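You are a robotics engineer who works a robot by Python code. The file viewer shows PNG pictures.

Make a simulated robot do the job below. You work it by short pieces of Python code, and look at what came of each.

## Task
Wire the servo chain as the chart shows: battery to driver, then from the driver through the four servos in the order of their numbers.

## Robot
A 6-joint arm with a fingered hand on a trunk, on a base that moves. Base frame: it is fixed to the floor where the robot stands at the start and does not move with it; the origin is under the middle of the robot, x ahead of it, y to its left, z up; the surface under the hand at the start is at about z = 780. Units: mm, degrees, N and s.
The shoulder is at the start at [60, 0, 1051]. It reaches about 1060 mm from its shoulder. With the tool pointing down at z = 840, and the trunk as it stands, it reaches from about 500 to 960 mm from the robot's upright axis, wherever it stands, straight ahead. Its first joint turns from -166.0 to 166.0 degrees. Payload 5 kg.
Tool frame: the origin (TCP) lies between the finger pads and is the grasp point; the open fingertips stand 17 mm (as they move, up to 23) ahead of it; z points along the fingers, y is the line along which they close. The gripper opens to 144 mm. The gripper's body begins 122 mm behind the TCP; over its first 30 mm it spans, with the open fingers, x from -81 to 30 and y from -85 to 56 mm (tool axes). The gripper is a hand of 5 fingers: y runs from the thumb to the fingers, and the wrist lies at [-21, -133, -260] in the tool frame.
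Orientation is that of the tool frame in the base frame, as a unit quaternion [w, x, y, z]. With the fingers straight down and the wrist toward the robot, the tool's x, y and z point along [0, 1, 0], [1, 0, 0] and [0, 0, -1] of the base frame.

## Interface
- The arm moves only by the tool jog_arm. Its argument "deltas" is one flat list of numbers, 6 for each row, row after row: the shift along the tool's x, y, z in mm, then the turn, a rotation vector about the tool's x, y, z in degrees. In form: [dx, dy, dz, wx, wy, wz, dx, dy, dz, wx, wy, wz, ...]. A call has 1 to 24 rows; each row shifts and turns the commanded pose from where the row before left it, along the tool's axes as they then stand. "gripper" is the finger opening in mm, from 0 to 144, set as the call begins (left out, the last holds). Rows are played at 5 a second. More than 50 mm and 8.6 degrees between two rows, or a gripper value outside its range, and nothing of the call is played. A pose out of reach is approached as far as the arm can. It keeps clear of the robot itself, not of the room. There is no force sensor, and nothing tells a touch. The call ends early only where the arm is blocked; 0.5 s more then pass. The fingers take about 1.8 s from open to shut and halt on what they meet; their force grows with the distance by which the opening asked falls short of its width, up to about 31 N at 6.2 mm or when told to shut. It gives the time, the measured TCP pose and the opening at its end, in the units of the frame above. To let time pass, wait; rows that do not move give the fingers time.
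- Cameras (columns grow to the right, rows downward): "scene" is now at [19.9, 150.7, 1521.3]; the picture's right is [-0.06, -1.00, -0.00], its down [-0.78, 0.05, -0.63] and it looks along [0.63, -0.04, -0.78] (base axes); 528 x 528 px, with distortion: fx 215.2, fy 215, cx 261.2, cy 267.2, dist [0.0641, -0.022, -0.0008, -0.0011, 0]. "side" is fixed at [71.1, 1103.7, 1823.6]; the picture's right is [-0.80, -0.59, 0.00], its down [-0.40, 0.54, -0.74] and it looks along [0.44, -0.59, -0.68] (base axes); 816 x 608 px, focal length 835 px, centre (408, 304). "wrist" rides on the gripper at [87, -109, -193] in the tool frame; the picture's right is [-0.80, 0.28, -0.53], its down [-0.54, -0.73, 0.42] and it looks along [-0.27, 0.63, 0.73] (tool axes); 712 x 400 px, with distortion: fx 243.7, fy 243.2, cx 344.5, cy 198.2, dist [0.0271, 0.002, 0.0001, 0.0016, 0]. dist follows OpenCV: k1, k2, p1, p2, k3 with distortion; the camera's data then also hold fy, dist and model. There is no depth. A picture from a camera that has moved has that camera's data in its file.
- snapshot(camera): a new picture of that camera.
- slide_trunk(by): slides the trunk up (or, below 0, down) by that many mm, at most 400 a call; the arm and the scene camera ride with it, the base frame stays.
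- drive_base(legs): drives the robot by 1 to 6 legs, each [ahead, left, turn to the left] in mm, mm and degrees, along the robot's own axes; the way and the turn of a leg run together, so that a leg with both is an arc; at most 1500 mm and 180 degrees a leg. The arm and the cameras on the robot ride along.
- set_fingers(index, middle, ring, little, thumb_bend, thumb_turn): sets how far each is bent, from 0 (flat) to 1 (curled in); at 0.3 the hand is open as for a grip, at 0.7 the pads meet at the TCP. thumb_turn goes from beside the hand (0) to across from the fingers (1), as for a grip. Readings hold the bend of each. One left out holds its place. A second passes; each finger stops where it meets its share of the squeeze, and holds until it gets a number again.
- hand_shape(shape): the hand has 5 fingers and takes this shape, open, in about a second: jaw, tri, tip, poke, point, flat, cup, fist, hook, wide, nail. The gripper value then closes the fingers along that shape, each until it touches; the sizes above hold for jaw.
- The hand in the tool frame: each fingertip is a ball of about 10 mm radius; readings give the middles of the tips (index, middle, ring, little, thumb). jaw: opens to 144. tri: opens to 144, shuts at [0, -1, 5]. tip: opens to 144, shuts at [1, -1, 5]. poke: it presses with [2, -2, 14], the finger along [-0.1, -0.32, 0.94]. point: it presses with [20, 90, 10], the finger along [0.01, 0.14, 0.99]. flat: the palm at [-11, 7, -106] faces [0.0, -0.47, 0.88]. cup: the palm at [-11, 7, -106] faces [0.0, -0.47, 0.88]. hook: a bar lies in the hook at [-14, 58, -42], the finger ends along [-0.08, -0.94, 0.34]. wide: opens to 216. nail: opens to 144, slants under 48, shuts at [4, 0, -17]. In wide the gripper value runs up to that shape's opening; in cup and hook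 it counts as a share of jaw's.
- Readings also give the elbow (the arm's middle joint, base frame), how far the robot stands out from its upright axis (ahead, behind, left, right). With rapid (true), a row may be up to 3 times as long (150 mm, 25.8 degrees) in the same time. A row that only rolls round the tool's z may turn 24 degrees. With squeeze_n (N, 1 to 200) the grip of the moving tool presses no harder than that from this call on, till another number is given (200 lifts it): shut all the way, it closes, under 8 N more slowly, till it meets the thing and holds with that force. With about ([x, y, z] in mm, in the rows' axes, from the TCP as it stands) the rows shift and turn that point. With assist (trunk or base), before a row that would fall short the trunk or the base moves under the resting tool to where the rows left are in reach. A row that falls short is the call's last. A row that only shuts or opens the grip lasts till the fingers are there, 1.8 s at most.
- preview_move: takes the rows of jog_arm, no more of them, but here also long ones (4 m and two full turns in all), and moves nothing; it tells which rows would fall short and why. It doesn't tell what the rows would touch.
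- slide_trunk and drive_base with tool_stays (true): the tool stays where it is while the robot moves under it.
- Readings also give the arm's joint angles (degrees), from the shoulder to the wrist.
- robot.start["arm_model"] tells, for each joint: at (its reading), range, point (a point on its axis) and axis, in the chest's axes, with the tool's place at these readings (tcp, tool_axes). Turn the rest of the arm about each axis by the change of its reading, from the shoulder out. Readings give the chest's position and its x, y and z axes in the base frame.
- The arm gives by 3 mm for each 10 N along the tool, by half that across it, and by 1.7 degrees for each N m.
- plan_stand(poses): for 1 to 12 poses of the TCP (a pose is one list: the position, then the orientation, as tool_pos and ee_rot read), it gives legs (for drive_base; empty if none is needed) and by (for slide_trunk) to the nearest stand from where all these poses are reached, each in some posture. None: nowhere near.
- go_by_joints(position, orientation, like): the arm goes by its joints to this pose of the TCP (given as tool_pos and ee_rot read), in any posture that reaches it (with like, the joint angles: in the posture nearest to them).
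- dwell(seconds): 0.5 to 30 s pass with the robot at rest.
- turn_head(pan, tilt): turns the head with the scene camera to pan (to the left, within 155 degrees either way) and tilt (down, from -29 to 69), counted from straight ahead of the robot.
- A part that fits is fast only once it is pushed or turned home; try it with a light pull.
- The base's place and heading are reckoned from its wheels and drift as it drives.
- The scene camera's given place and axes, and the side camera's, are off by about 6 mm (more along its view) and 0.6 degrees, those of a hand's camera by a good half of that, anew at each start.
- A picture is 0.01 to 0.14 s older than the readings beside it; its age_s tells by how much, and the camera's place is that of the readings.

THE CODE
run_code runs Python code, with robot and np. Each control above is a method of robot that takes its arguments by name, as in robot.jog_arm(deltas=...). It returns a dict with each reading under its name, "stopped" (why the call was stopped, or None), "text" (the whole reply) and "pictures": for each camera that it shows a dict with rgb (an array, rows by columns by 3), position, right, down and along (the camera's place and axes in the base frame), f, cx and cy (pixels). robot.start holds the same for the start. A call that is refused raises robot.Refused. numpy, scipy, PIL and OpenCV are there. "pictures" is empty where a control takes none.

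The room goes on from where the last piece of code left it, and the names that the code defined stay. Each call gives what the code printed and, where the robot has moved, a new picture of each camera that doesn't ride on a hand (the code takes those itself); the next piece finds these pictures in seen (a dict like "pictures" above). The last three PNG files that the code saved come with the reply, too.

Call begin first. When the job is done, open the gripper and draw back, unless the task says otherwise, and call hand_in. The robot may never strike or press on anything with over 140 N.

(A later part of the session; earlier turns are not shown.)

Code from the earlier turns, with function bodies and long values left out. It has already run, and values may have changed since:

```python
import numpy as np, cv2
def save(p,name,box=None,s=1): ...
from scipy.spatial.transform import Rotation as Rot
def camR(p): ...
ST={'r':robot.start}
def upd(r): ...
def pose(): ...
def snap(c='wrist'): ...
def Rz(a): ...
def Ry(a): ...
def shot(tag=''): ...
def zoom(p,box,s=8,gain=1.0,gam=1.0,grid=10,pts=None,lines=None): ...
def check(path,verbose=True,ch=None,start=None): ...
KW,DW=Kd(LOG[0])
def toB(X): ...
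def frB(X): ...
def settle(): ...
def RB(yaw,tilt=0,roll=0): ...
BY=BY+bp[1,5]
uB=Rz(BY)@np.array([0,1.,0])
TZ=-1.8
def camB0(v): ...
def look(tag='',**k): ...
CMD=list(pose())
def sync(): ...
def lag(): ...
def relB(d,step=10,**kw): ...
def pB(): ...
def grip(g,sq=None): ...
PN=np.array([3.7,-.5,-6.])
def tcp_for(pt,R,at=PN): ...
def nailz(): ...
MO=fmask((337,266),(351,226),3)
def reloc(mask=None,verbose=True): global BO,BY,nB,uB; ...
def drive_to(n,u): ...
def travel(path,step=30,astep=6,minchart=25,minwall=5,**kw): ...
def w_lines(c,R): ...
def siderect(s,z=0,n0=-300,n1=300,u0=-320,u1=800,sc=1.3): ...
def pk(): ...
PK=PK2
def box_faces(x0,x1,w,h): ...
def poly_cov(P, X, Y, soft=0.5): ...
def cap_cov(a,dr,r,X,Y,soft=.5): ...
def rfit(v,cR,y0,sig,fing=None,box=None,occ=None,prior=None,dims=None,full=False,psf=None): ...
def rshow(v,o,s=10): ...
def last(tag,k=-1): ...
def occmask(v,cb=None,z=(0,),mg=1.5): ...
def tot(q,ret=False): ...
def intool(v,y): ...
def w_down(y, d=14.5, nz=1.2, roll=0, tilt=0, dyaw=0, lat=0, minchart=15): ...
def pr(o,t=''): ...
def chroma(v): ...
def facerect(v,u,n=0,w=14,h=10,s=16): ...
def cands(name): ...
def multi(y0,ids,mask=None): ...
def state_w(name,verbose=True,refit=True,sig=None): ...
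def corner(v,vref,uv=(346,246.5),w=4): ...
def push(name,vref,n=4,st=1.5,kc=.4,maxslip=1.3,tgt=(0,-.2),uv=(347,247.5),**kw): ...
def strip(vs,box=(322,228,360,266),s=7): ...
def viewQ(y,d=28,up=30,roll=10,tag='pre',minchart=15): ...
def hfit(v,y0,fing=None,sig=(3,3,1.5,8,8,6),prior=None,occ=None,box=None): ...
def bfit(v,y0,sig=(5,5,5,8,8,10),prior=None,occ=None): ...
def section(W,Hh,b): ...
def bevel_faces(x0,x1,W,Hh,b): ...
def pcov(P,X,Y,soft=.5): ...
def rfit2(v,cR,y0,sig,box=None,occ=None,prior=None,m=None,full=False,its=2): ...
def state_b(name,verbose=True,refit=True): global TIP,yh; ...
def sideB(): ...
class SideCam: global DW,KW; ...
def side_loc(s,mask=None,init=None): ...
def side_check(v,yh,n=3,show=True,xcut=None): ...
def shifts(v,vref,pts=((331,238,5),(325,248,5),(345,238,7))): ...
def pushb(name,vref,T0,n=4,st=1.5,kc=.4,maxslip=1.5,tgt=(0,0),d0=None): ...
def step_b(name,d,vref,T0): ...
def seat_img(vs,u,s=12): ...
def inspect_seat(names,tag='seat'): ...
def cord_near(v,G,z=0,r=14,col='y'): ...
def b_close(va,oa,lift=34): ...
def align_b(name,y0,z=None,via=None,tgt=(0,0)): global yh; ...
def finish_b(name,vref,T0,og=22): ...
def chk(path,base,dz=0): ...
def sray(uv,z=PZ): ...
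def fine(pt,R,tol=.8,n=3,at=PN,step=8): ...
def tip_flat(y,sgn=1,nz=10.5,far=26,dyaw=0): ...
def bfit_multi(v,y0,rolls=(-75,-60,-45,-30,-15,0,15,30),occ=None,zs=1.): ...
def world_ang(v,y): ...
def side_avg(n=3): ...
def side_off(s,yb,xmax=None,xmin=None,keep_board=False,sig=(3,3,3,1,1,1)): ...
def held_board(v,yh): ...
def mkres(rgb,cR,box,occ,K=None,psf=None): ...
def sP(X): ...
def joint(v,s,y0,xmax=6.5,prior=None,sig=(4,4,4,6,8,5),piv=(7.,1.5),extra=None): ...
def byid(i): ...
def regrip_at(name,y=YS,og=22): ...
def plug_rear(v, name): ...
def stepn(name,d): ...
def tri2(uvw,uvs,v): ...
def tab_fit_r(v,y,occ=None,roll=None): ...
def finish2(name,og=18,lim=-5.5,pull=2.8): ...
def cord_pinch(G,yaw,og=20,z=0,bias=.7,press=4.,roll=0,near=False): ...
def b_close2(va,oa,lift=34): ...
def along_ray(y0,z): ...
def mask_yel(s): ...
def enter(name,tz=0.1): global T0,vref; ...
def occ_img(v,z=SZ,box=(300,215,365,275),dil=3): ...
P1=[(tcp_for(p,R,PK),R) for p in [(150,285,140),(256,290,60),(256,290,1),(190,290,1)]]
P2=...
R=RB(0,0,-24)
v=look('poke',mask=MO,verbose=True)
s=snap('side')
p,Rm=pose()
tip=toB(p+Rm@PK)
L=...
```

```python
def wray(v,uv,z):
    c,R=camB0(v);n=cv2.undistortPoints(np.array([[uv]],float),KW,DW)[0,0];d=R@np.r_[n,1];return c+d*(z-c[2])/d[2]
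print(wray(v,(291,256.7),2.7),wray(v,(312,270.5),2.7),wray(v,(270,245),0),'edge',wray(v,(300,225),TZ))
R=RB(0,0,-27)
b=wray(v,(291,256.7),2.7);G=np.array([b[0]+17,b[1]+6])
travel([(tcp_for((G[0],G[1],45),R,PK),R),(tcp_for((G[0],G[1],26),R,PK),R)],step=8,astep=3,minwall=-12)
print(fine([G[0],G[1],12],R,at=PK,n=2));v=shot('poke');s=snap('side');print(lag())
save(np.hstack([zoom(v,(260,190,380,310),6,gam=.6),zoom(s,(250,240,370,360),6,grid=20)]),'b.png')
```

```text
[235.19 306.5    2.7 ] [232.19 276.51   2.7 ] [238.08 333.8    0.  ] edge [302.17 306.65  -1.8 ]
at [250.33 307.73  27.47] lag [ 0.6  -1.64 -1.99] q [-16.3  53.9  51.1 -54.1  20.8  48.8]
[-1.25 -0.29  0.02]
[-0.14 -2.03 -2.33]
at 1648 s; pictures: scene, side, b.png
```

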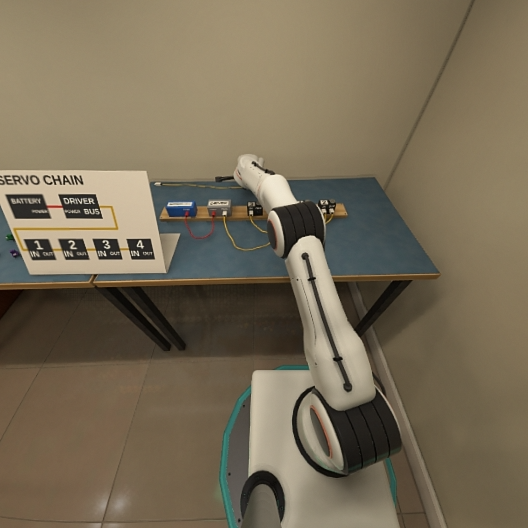

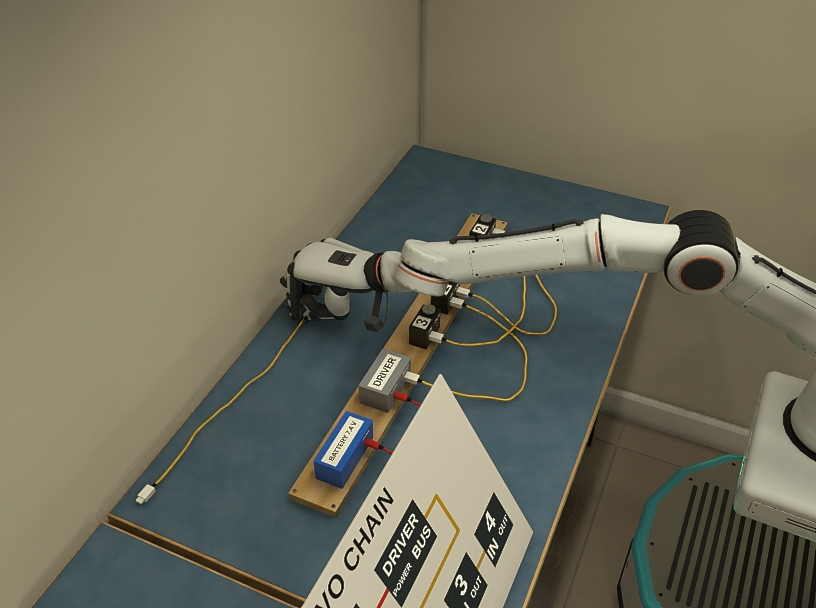

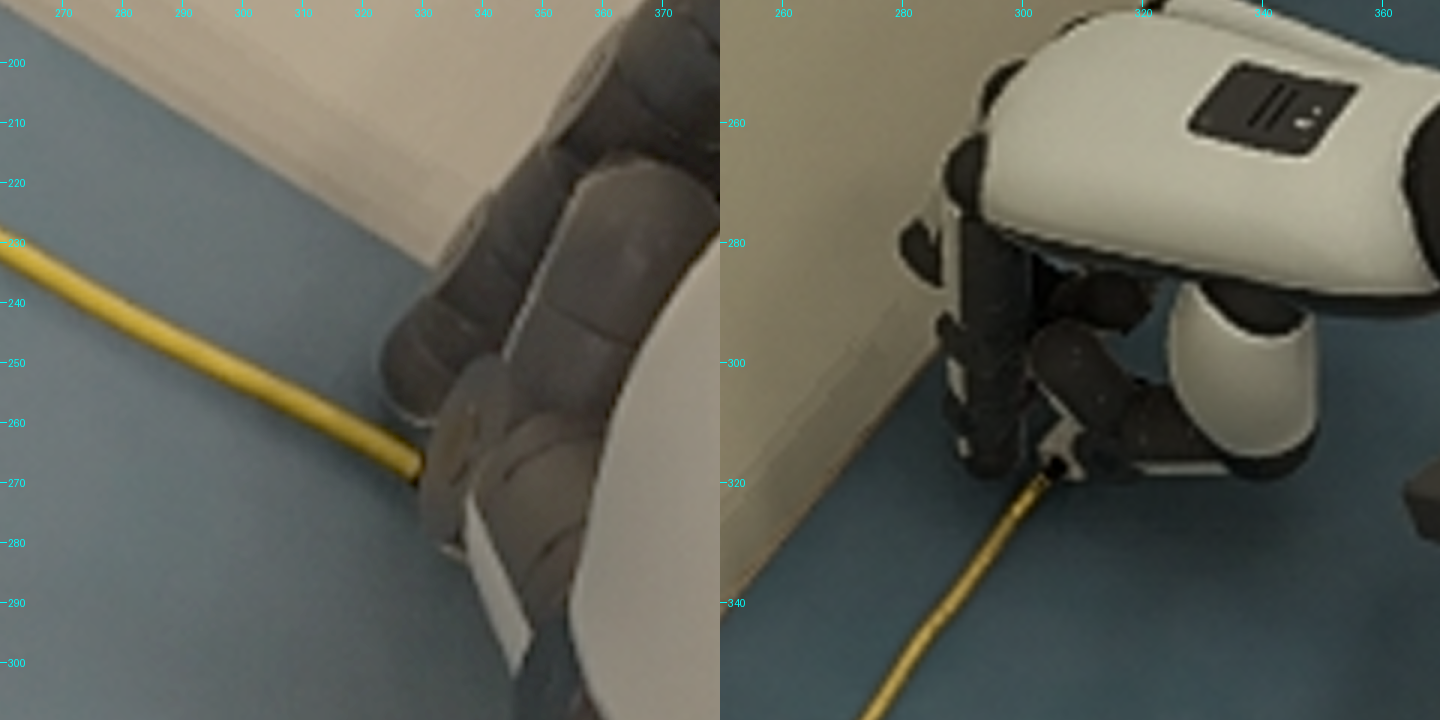

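```python
print(fine([G[0],G[1],9.5],R,at=PK,n=2),lag())
p,Rm=CMD;c=toB(p+Rm@PK);R1=Ry(0)@Rot.from_rotvec(np.radians(7)*uB).as_matrix()@Rm
print(Rot.from_matrix(R1@RB(0,0,-20).T).as_rotvec(degrees=True))
travel([(tcp_for(c+[-25,0,0],Rm,PK),Rm),(tcp_for(c+[-75,0,.5],R1,PK),R1)],step=5,astep=1,minwall=-12)
p,Rm=pose();print(toB(p+Rm@PK))
relB([6,0,60],step=8);settle();s=snap('side');save(siderect(s,2,50,310,200,800,2),'b.png')
```

```text
[-0.63  0.15  0.09] [ 0.21 -2.4  -1.31]
[-0.07 -0.42  0.31]
at [175.27 309.84  13.47] lag [ 0.93 -2.1  -1.68] q [-17.7  42.3  69.3 -55.   20.9  51.5]
[177.3  312.95   9.72]
at 1656 s; pictures: scene, side, b.png
```

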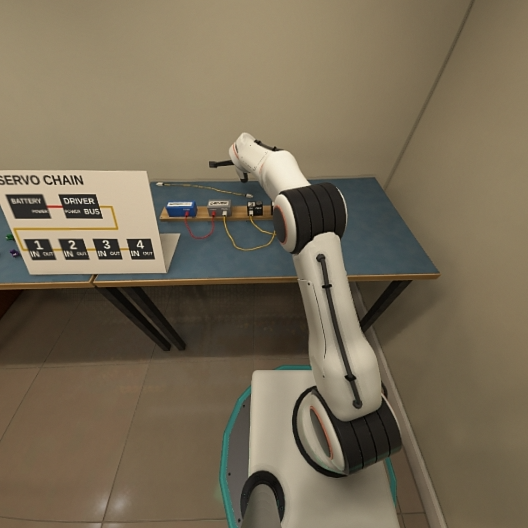

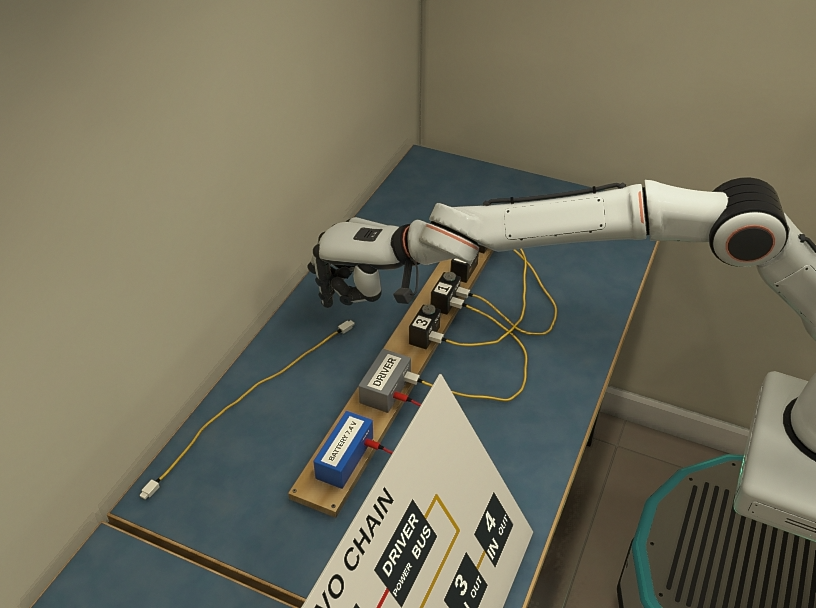

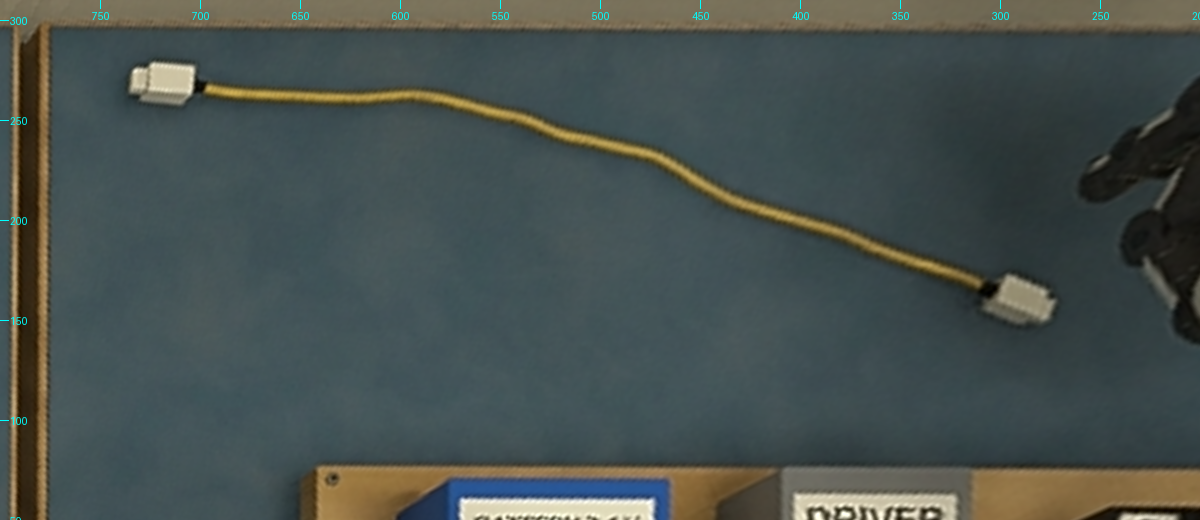

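```python
travel([((150,290,150),RB(0,0,-10)),((-130,120,150),RB(-10,0,8))],step=25,astep=4,minwall=-12)
upd(robot.hand_shape(shape='nail'));settle();sync();grip(22,8)
upd(robot.slide_trunk(by=100));settle();sync()
drive_to(-630,230)
q=pB();travel([((q[0],q[1]-40,130),RB(-10,0,8))],step=25)
v=reloc();v=look('chk',mask=MO,verbose=True)
```

```text
at [-127.4   120.61  151.07] lag [2.6  0.61 1.07] q [ -3.1   0.3  97.9 -24.   62.7  -2.1]
base [-627.15  230.59  192.27] tool [-16.94 246.35 248.27]
at [-19.16 207.28 131.67] lag [-2.22  0.94  1.67] q [  1.8   3.8 110.7 -16.6  42.8  -0.5]
loc 726 med 0.27 [1.16, -0.51, -0.75, -0.01, 0.09, 0.1] tcp [-18.1, 206.36, 130.34]
board [706.31 -12.26 780.13] 12.57 base at [-626.1   228.95  192.27]
loc 728 med 0.29 [0.22, 0.02, -0.76, -0.01, 0.07, 0.0] tcp [-18.09, 206.34, 130.35]
at 1674 s; pictures: scene, side
```

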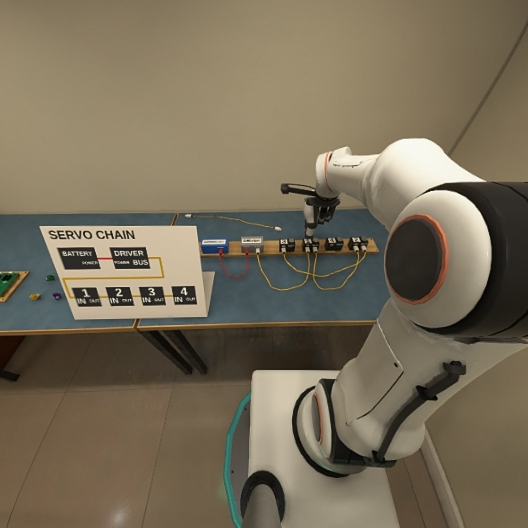

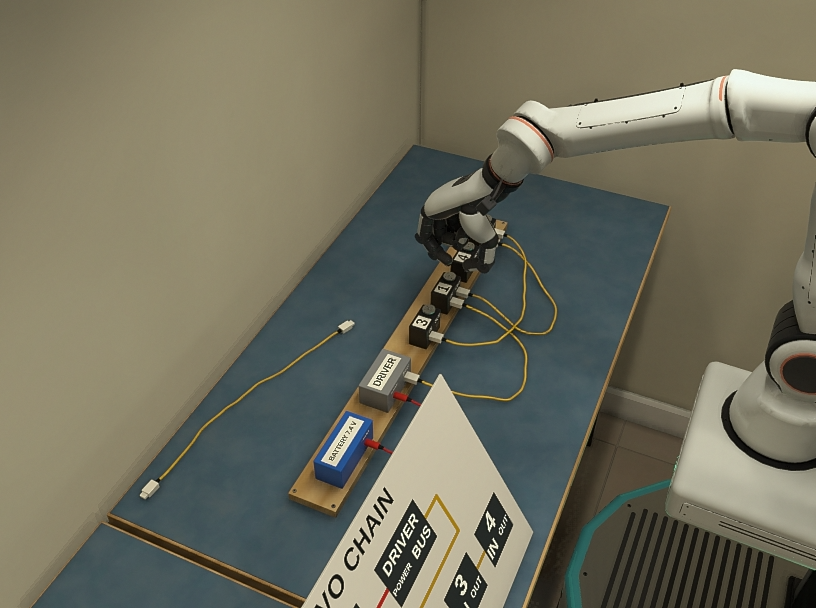

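```python
travel([((170,370,120),RB(-18,0,0))],step=25)
save(cord_pinch([193,378],-18,press=5.5),'b.png')
R=CMD[1]
travel([(tcp_for(p,R),R) for p in [(188,378,60),(180,380,140)]],step=8)
v=shot('lift');save(v,'c.png',s=1.5)
```

```text
at [171.04 369.81 121.67] lag [ 1.04 -0.19  1.67] q [-16.5  32.   75.8 -41.8  50.6  35.7]
at [192.97 372.6    7.17] lag [ 0.64 -1.72 -0.83] q [-16.3  42.   76.2 -45.5  40.1  47.1]
cord [193.39 377.89   0.  ] 73.86697925025639 58
cord [192.72 378.09   0.  ] 72.94784880757629 84
down [193.83 378.24  -1.21] [ 2.8  -0.61  5.57]
0.0 [192.   378.55  12.39]
at [179.83 376.15 135.87] lag [ 0.38 -0.17  1.87] q [-16.4  33.1  72.1 -39.5  52.4  30.8]
at 1698 s; pictures: scene, side, b.png, c.png
```

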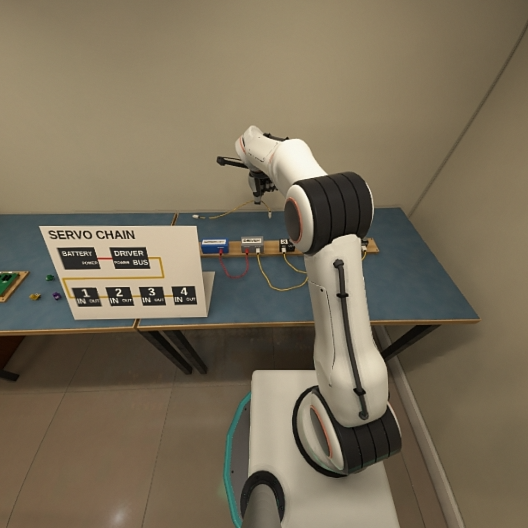

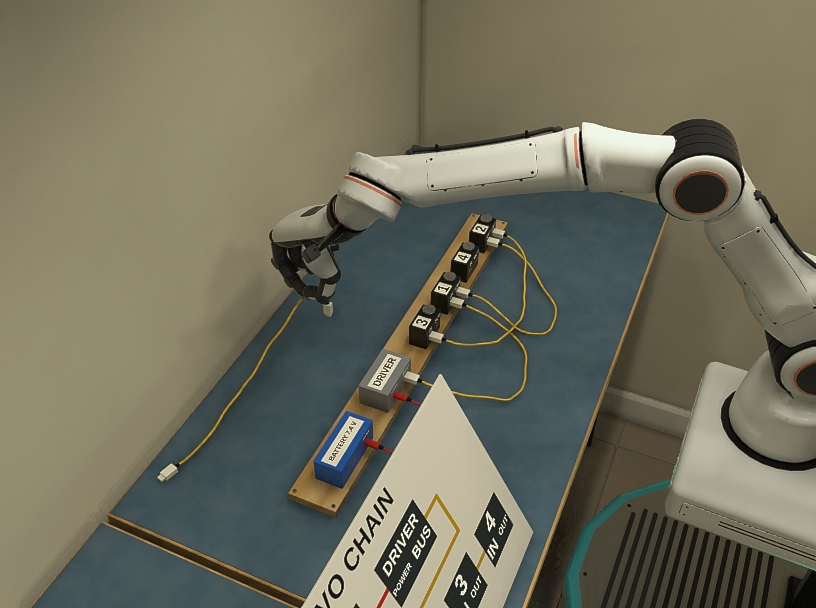

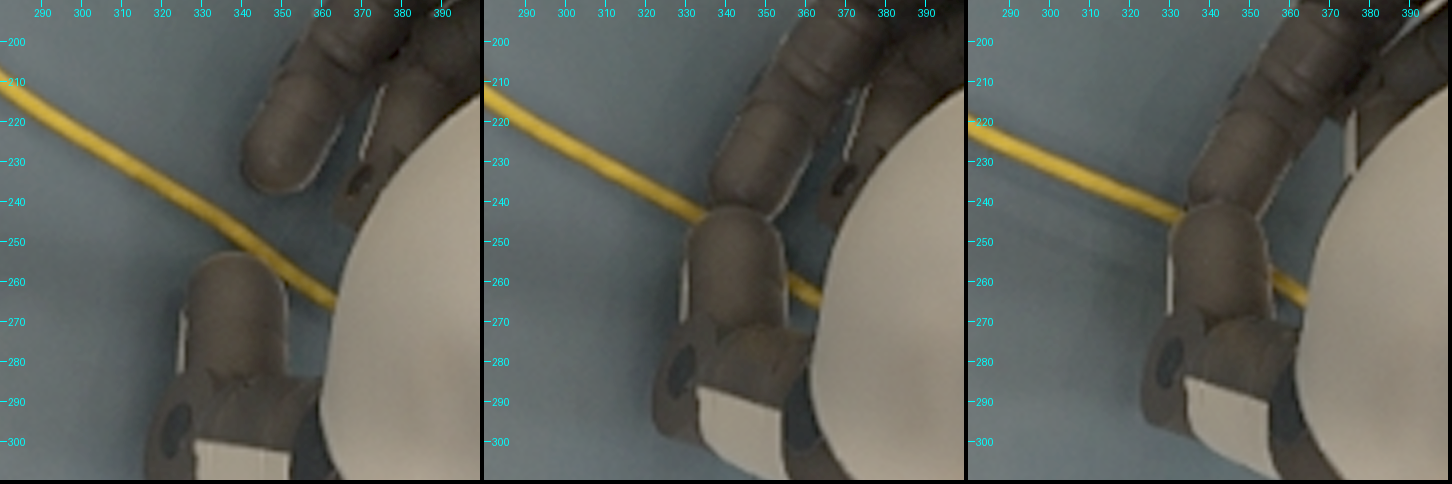

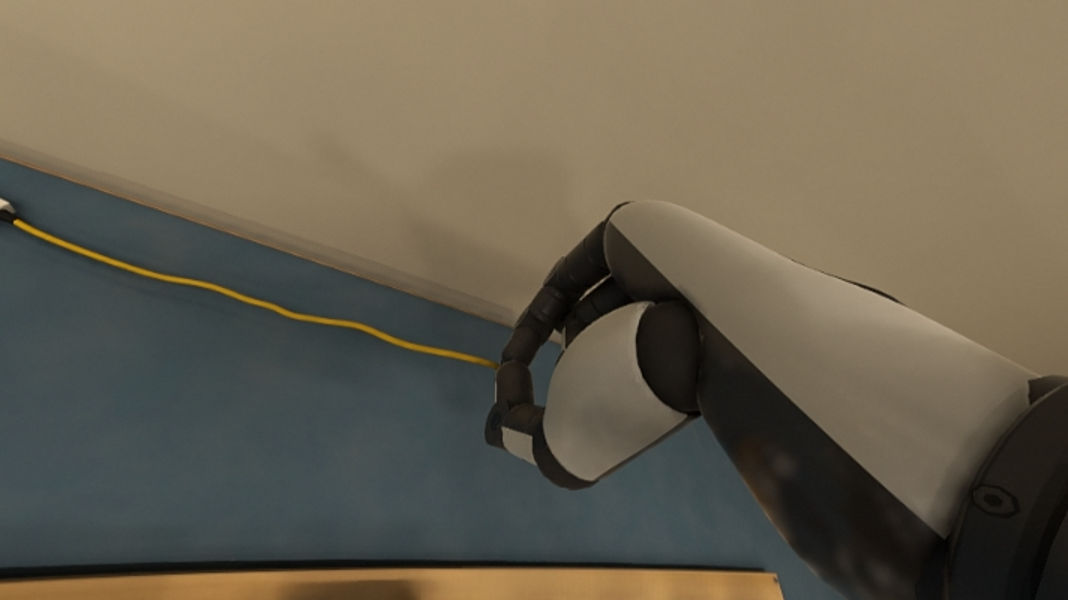

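```python
R=RB(-5,0,0)
travel([(tcp_for(p,R),R) for p in [(170,360,250),(155,340,360),(135,325,455)]],step=8,astep=2)
robot.dwell(seconds=2);v=shot('lift');s=snap('side');save(v,'c.png',s=1.5)
```

```text
[[-13.0, 28.0, 65.0, -29.0, 61.0, 4.0], [-11.0, 28.0, 49.0, -32.0, 79.0, -7.0], [-10.0, 42.0, 12.0, -43.0, 110.0, -25.0]]
Traceback (most recent call last):
  File "code241", line 2, in <module>
    travel([(tcp_for(p,R),R) for p in [(170,360,250),(155,340,360),(135,325,455)]],step=8,astep=2)
    ~~~~~~^^^^^^^^^^^^^^^^^^^^^^^^^^^^^^^^^^^^^^^^^^^^^^^^^^^^^^^^^^^^^^^^^^^^^^^^^^^^^^^^^^^^^^^^
  File "code62", line 5, in travel
    if bad: print([np.round(x[0][JI]).tolist() for x in o]);raise RuntimeError('path: '+str(bad))
                                                            ^^^^^^^^^^^^^^^^^^^^^^^^^^^^^^^^^^^^^
RuntimeError: path: [(2, np.float64(1.6), 17, {'chart': (308, 26), 'wallR': (553, 20), 'wallB': (68, 3)})]
at 1698 s; pictures: none, as the robot has not moved
```

```python
R=RB(-5,0,-6);Rt_=RB(-5,0,-14)
travel([(tcp_for((170,360,250),R),R),(tcp_for((150,340,360),Rt_),Rt_),(tcp_for((120,325,455),Rt_),Rt_)],step=8,astep=2)
robot.dwell(seconds=2);v=shot('lift');s=snap('side');save(v,'c.png',s=1.5)
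```

```text
at [121.69 319.85 450.67] lag [ 0.08 -1.3   1.37] q [-11.5  12.3  63.  -32.   65.1   0.3]
at 1710 s; pictures: scene, side, c.png
```

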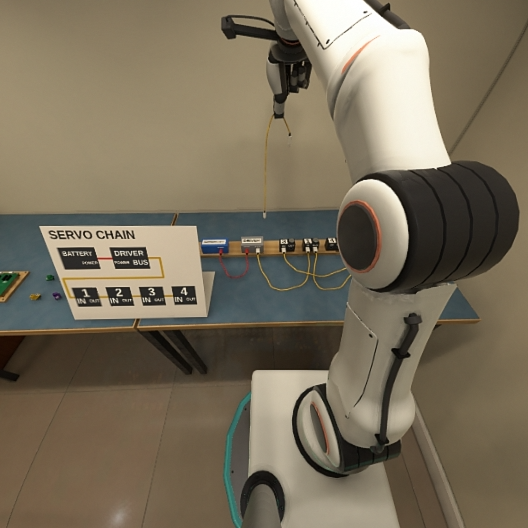

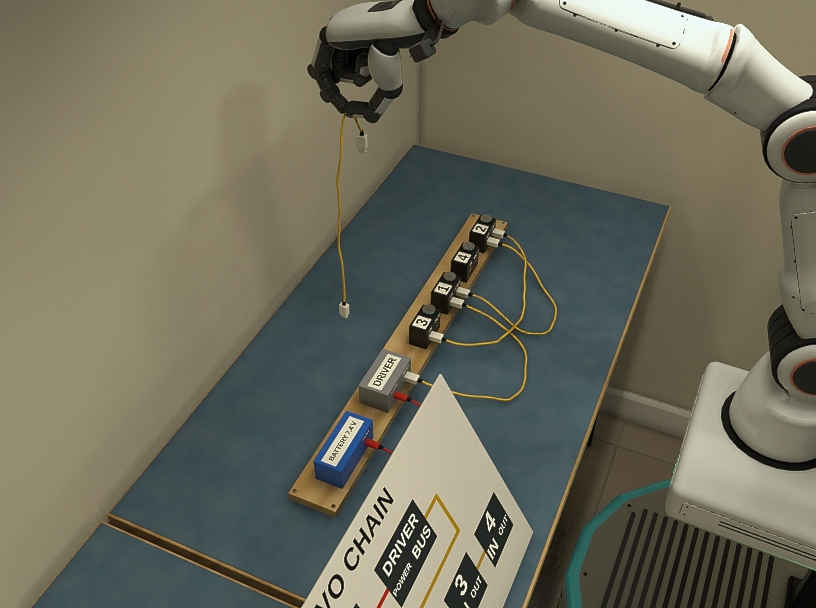

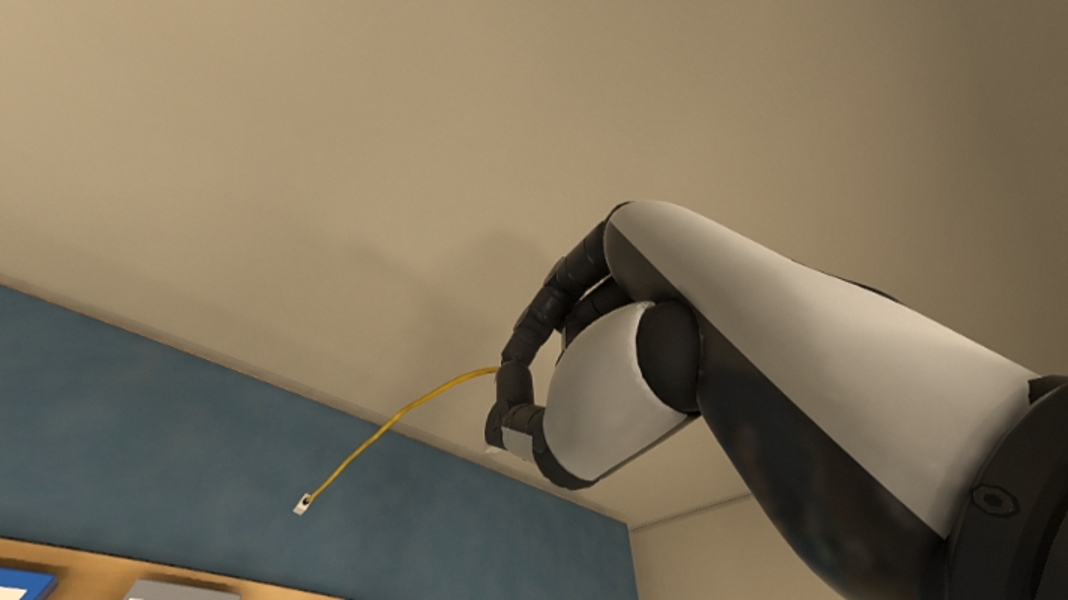

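```python
b,err=tri2((204,334),(344,302.5),v);print(b,err,nailz())
assert b[2]-33>78
drive_to(-735,120)
R=RB(-3,0,-8)
travel([(tcp_for((-120,280,452),R),R),(tcp_for((-232,335,440),R),R),(tcp_for((-235,340,385),R),R)],step=8,astep=2)
robot.dwell(seconds=3);v=shot('lift');s=snap('side');save(v,'c.png',s=1.5)
```

```text
[124.2 356.7 123. ] 3.0 [120.07 323.7  456.37]
base [-733.27  121.39  192.07] tool [ 13.49 209.03 450.97]
at [-232.39  337.81  379.87] lag [1.48 1.57 0.74] q [-38.6 -16.7 101.3 -51.3  72.9  26.3]
at 1727 s; pictures: scene, side, c.png
```

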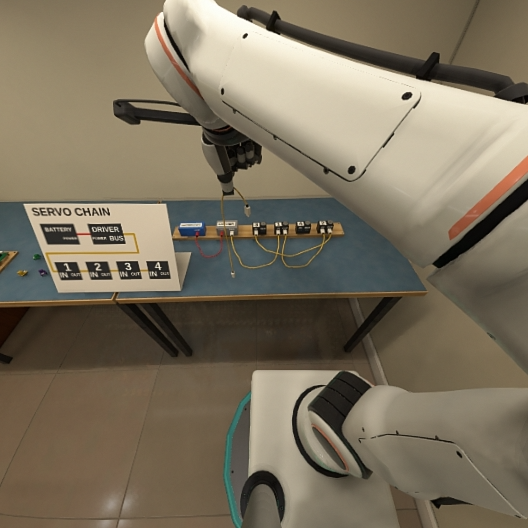

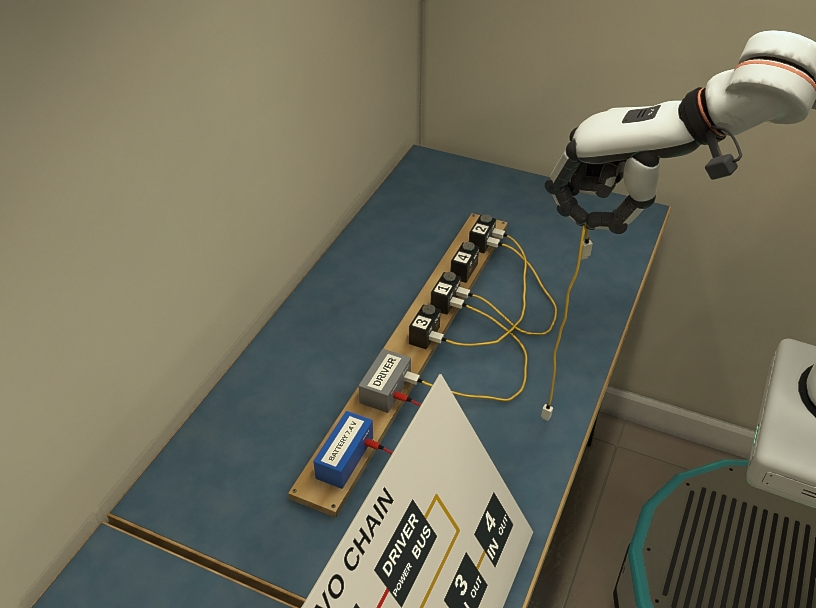

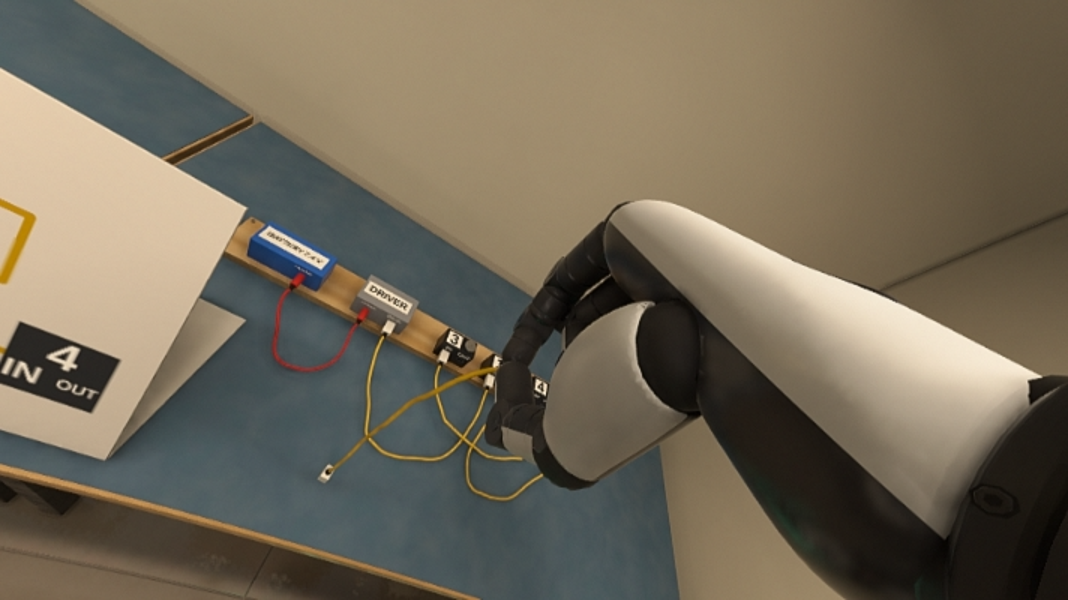

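```python
b,err=tri2((219,314),(549.5,404),v);print(b,err,nailz())
cp=np.array(ST['r']['chest position']);print(toB(cp))
o=check([(frB(a),R_) for a,R_ in [((-200,0,130),RB(-40,0,5)),((-200,-20,90),RB(-100,0,5)),((-220,-40,70),RB(-165,0,10)),((-220,-40,0),RB(-165,0,10)),((-220,-40,0),RB(-180,0,10)),((-200,0,50),RB(-140,0,12)),((-70,95,45),RB(-90,0,16))]])
```

```text
[-234.9  371.8   63. ] 1.1 [-233.5   341.56  385.75]
[-732.89  121.72  192.17]
[511.1  -55.77 910.13] q [  8.38  -6.94 123.37 -36.91  44.14  35.24] ikerr 0.0 dq 3 {'chart': (271, 2), 'wallR': (308, 12), 'wallB': (424, 3)}
[515.45 -75.29 870.13] q [  1.83   9.74 110.62 -57.44  80.29  89.4 ] ikerr 0.0 dq 11 {'chart': (415, 18), 'wallR': (300, 3), 'wallB': (361, 18)}
[500.28 -99.16 850.13] q [ 10.89  21.05  97.13 -44.81 104.25 123.17] ikerr 0.0 dq 4 {'chart': (430, 40), 'wallR': (265, 18), 'wallB': (350, 18)}
[500.28 -99.16 780.13] q [ 10.88  26.16 100.46 -40.19  93.19 129.85] ikerr 0.0 dq 4 {'chart': (496, 38), 'wallR': (265, 18), 'wallB': (378, 40)}
[500.28 -99.16 780.13] q [ 12.86  28.    97.62 -35.94  96.79 138.71] ikerr 0.0 dq 5 {'chart': (504, 38), 'wallR': (242, 18), 'wallB': (370, 40)}
[511.1  -55.77 830.13] q [  4.47  18.84 102.87 -45.44  91.76 113.71] ikerr 0.0 dq 4 {'chart': (443, 40), 'wallR': (258, 18), 'wallB': (354, 18)}
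[617.32  65.24 825.13] q [ -4.65  28.01  89.45 -44.92  77.4   81.43] ikerr 0.0 dq 5 {'chart': (359, 40), 'wallR': (341, 3), 'wallB': (246, 18)}
at 1727 s; pictures: none, as the robot has not moved
```

```python
R=RB(0,0,-4);R2=RB(20,0,0)
pts=[(-234,338,358),(-234,297,345),(-234,222,320),(-234,144,270),(-232,77,200)]
travel([(tcp_for(p,R),R) for p in pts],step=9,astep=2);s0=snap('side')
travel([(tcp_for((-215,25,135),R2),R2),(tcp_for((-205,8,108),R2),R2)],step=7,astep=2);robot.dwell(seconds=1.5)
v=shot('lift');s=snap('side');sc=snap('scene');save(np.hstack([zoom(x,(480,200,680,440),4,grid=20) for x in (s0,s)]),'b.png');save(zoom(sc,(200,180,400,320),6,grid=20),'c.png')
```

```text
at [-229.68   74.61  192.97] lag [ 1.4   1.31 -1.08] q [ 11.4 -23.3 131.2   6.3  38.  -33.3]
at [-203.27    6.95  101.47] lag [-0.01  2.25 -0.53] q [ 25.4  -2.2 124.4  32.2  46.  -89.2]
at 1743 s; pictures: scene, side, b.png, c.png
```

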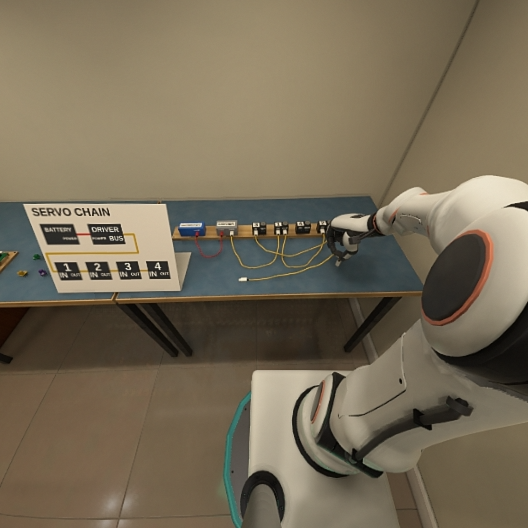

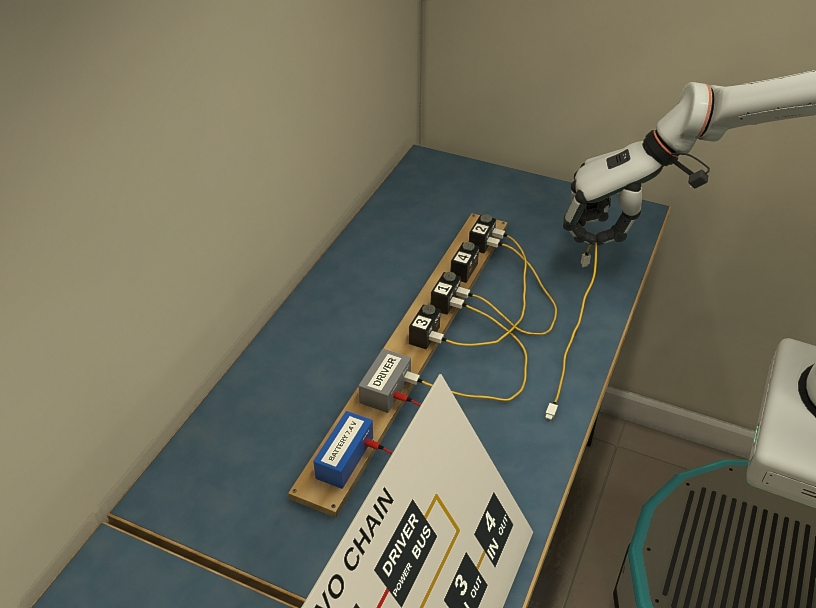

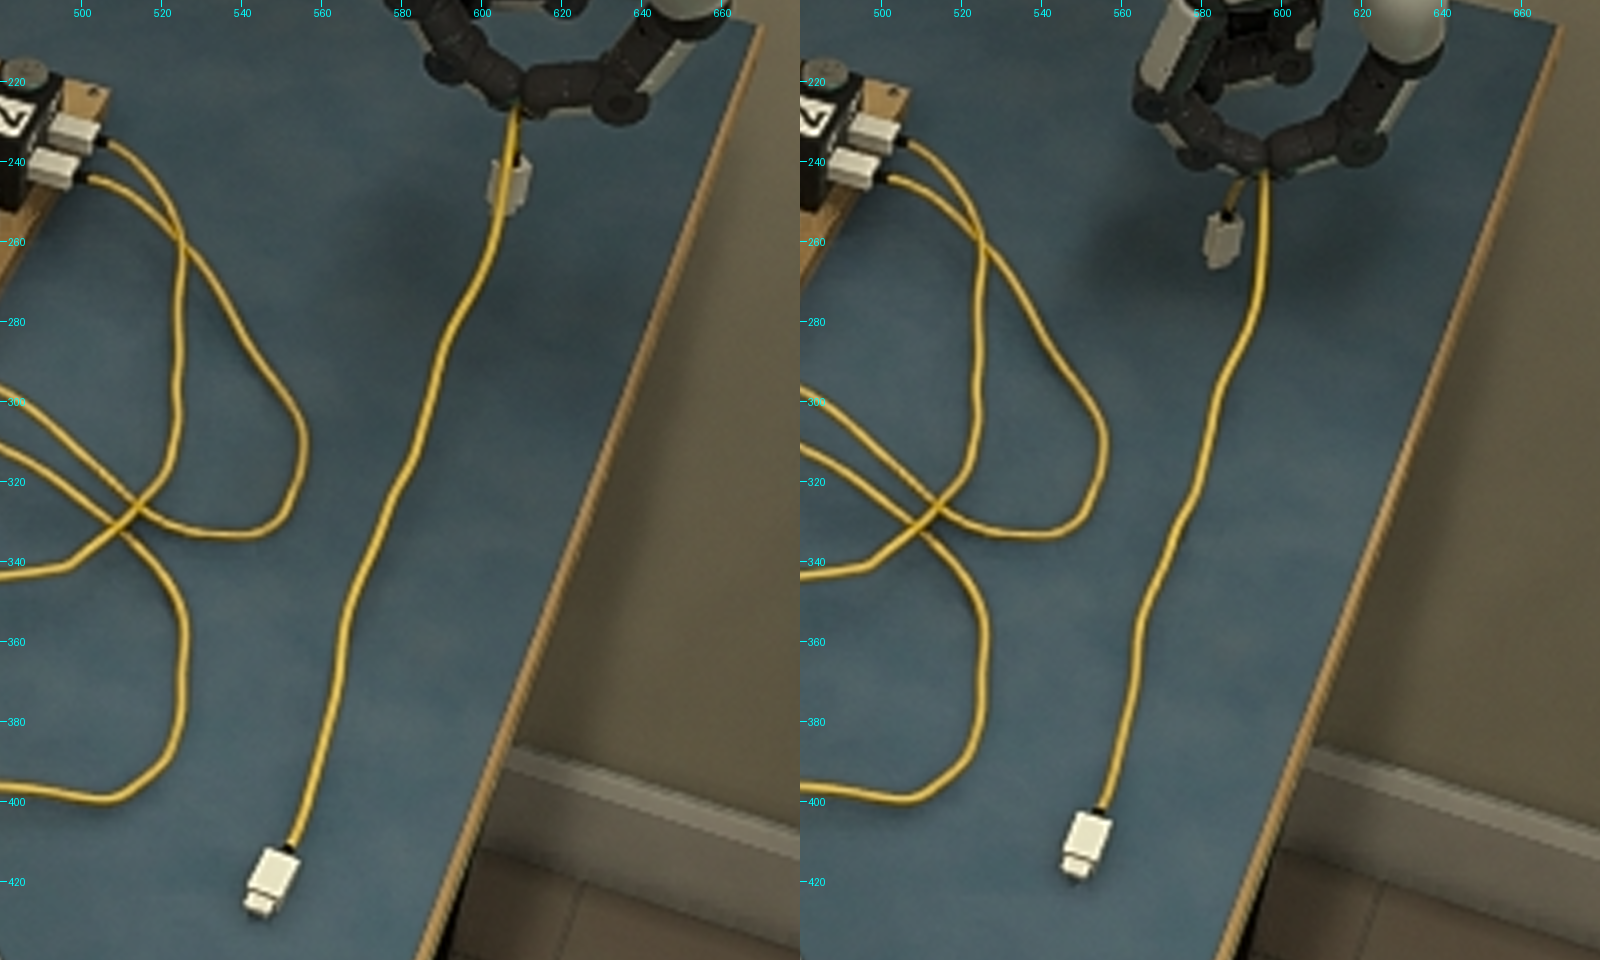

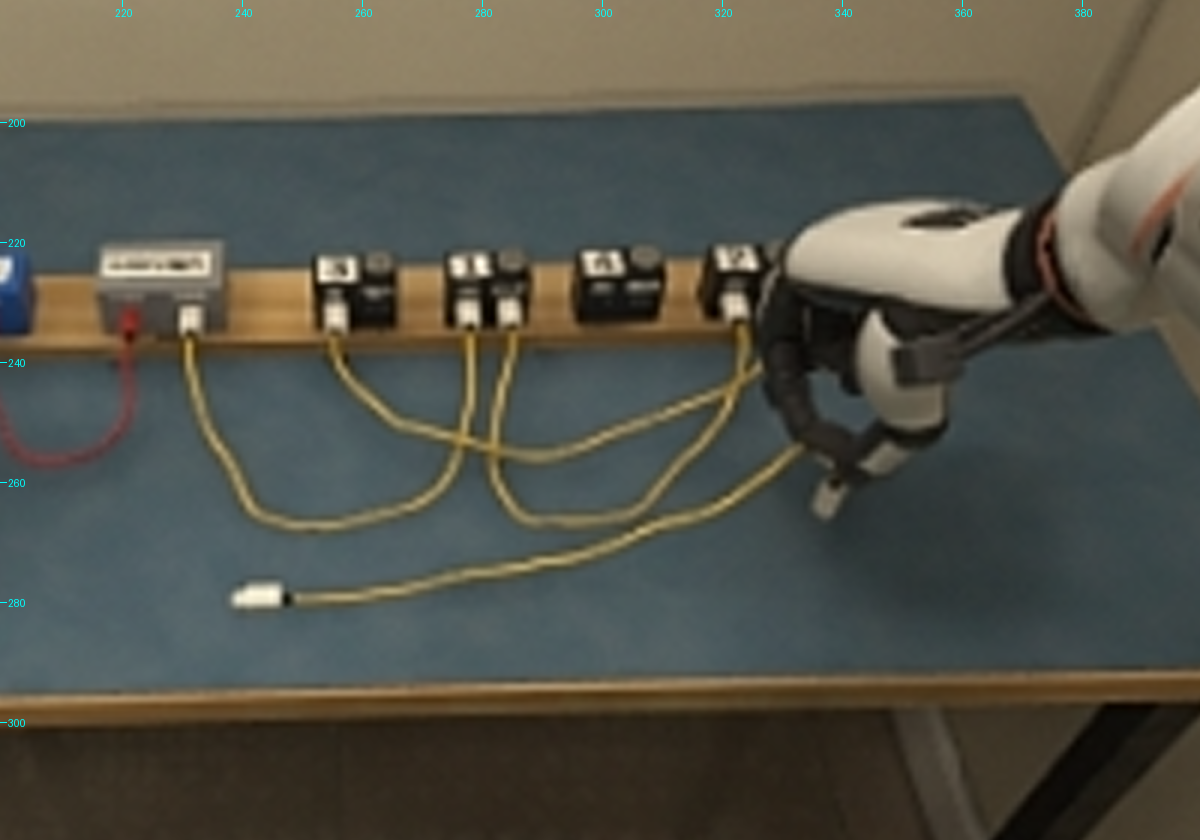

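```python
def tri_sc(uvc,uvs,sc):
    K=np.array([[sc['f'],0,sc['cx']],[0,sc['fy'],sc['cy']],[0,0,1.]]);n=cv2.undistortPoints(np.array([[uvc]],float),K,np.array(sc['dist'],float))[0,0]
    d1=Rz(BY).T@camR(sc)@np.r_[n,1];d1/=np.linalg.norm(d1);c=toB(sc['position'])
    p0=sray(uvs,0);p1=sray(uvs,100);d2=p1-p0;d2/=np.linalg.norm(d2)
    t=np.linalg.lstsq(np.c_[d1,-d2],p0-c,rcond=None)[0];a,b=c+d1*t[0],p0+d2*t[1];return np.round(b,1),round(np.linalg.norm(a-b),1)
ref=tri_sc((238.5,279.5),(548,419),sc);tip=tri_sc((336.5,266),(584,266.5),sc);print(ref,tip,nailz())
print([np.round(sray((584,266.5),z)) for z in (10,20,30,40)])
```

```text
(array([-235. ,  356.1,    9.1]), np.float64(16.6)) (array([-189. ,  -17.4,   21.2]), np.float64(17.0)) [-205.01   10.22  107.49]
[array([-187.,  -31.,   10.]), array([-189.,  -19.,   20.]), array([-191.,   -7.,   30.]), array([-192.,    5.,   40.])]
at 1743 s; pictures: none, as the robot has not moved
```

```python
R2=RB(22,0,0)
pts=[(-203,0,93),(-207,6,85),(-217,19,68),(-228,34,45),(-237,46,22),(-241,52,9)]
travel([(tcp_for(p,R2),R2) for p in pts],step=5,astep=2)
s=snap('side');print(nailz());save(zoom(s,(480,200,680,440),4,grid=20),'b.png')
```

```text
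at [-237.28   52.95    2.37] lag [ 1.87  4.19 -0.63] q [  21.6    1.3  137.4   55.5   33.  -107.8]
[-239.08   56.18    8.39]
at 1749 s; pictures: scene, side, b.png
```

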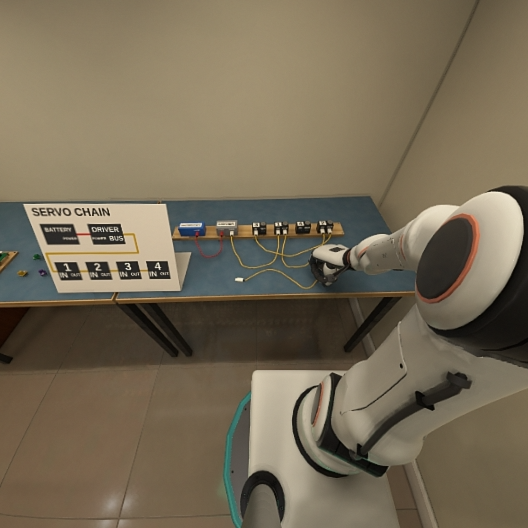

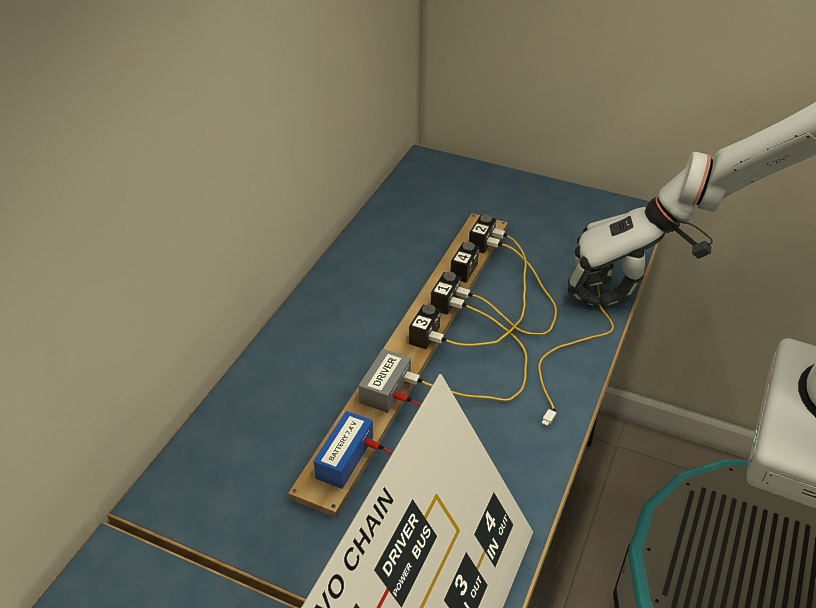

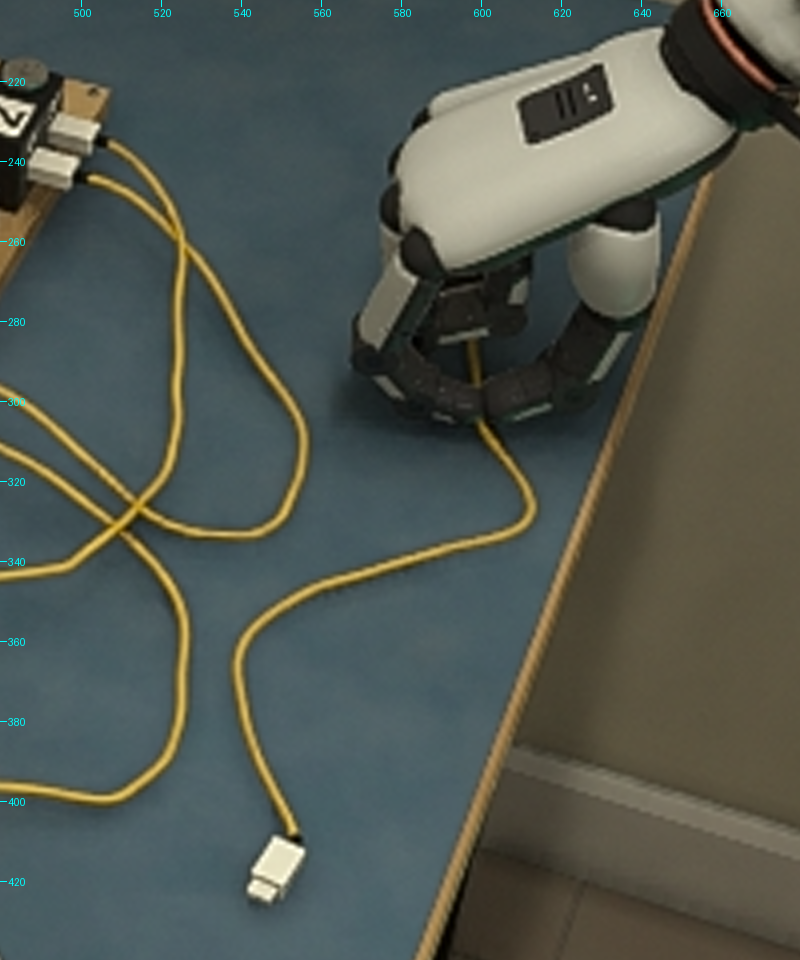

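```python
grip(20,8);relB([0,0,45],step=6)
travel([((-200,0,130),RB(-40,0,5)),((-190,-10,110),RB(-100,0,8))],step=15,astep=5)
v=reloc();s=side_avg(3);save(siderect(s,2,-310,100,-220,520,2),'b.png');save(v,'c.png',s=1.5)
```

```text
at [-188.31   -5.92  110.57] lag [1.69 4.08 0.57] q [  1.8   9.  107.4 -54.4  82.9  85.1]
loc 627 med 0.32 [-0.67, 0.52, 0.07, -0.03, 0.13, 0.02] tcp [-190.17, -5.79, 110.95]
board [707.5  -12.45 780.13] 12.54 base at [-733.23  120.97  192.57]
at 1761 s; pictures: scene, side, b.png, c.png
```

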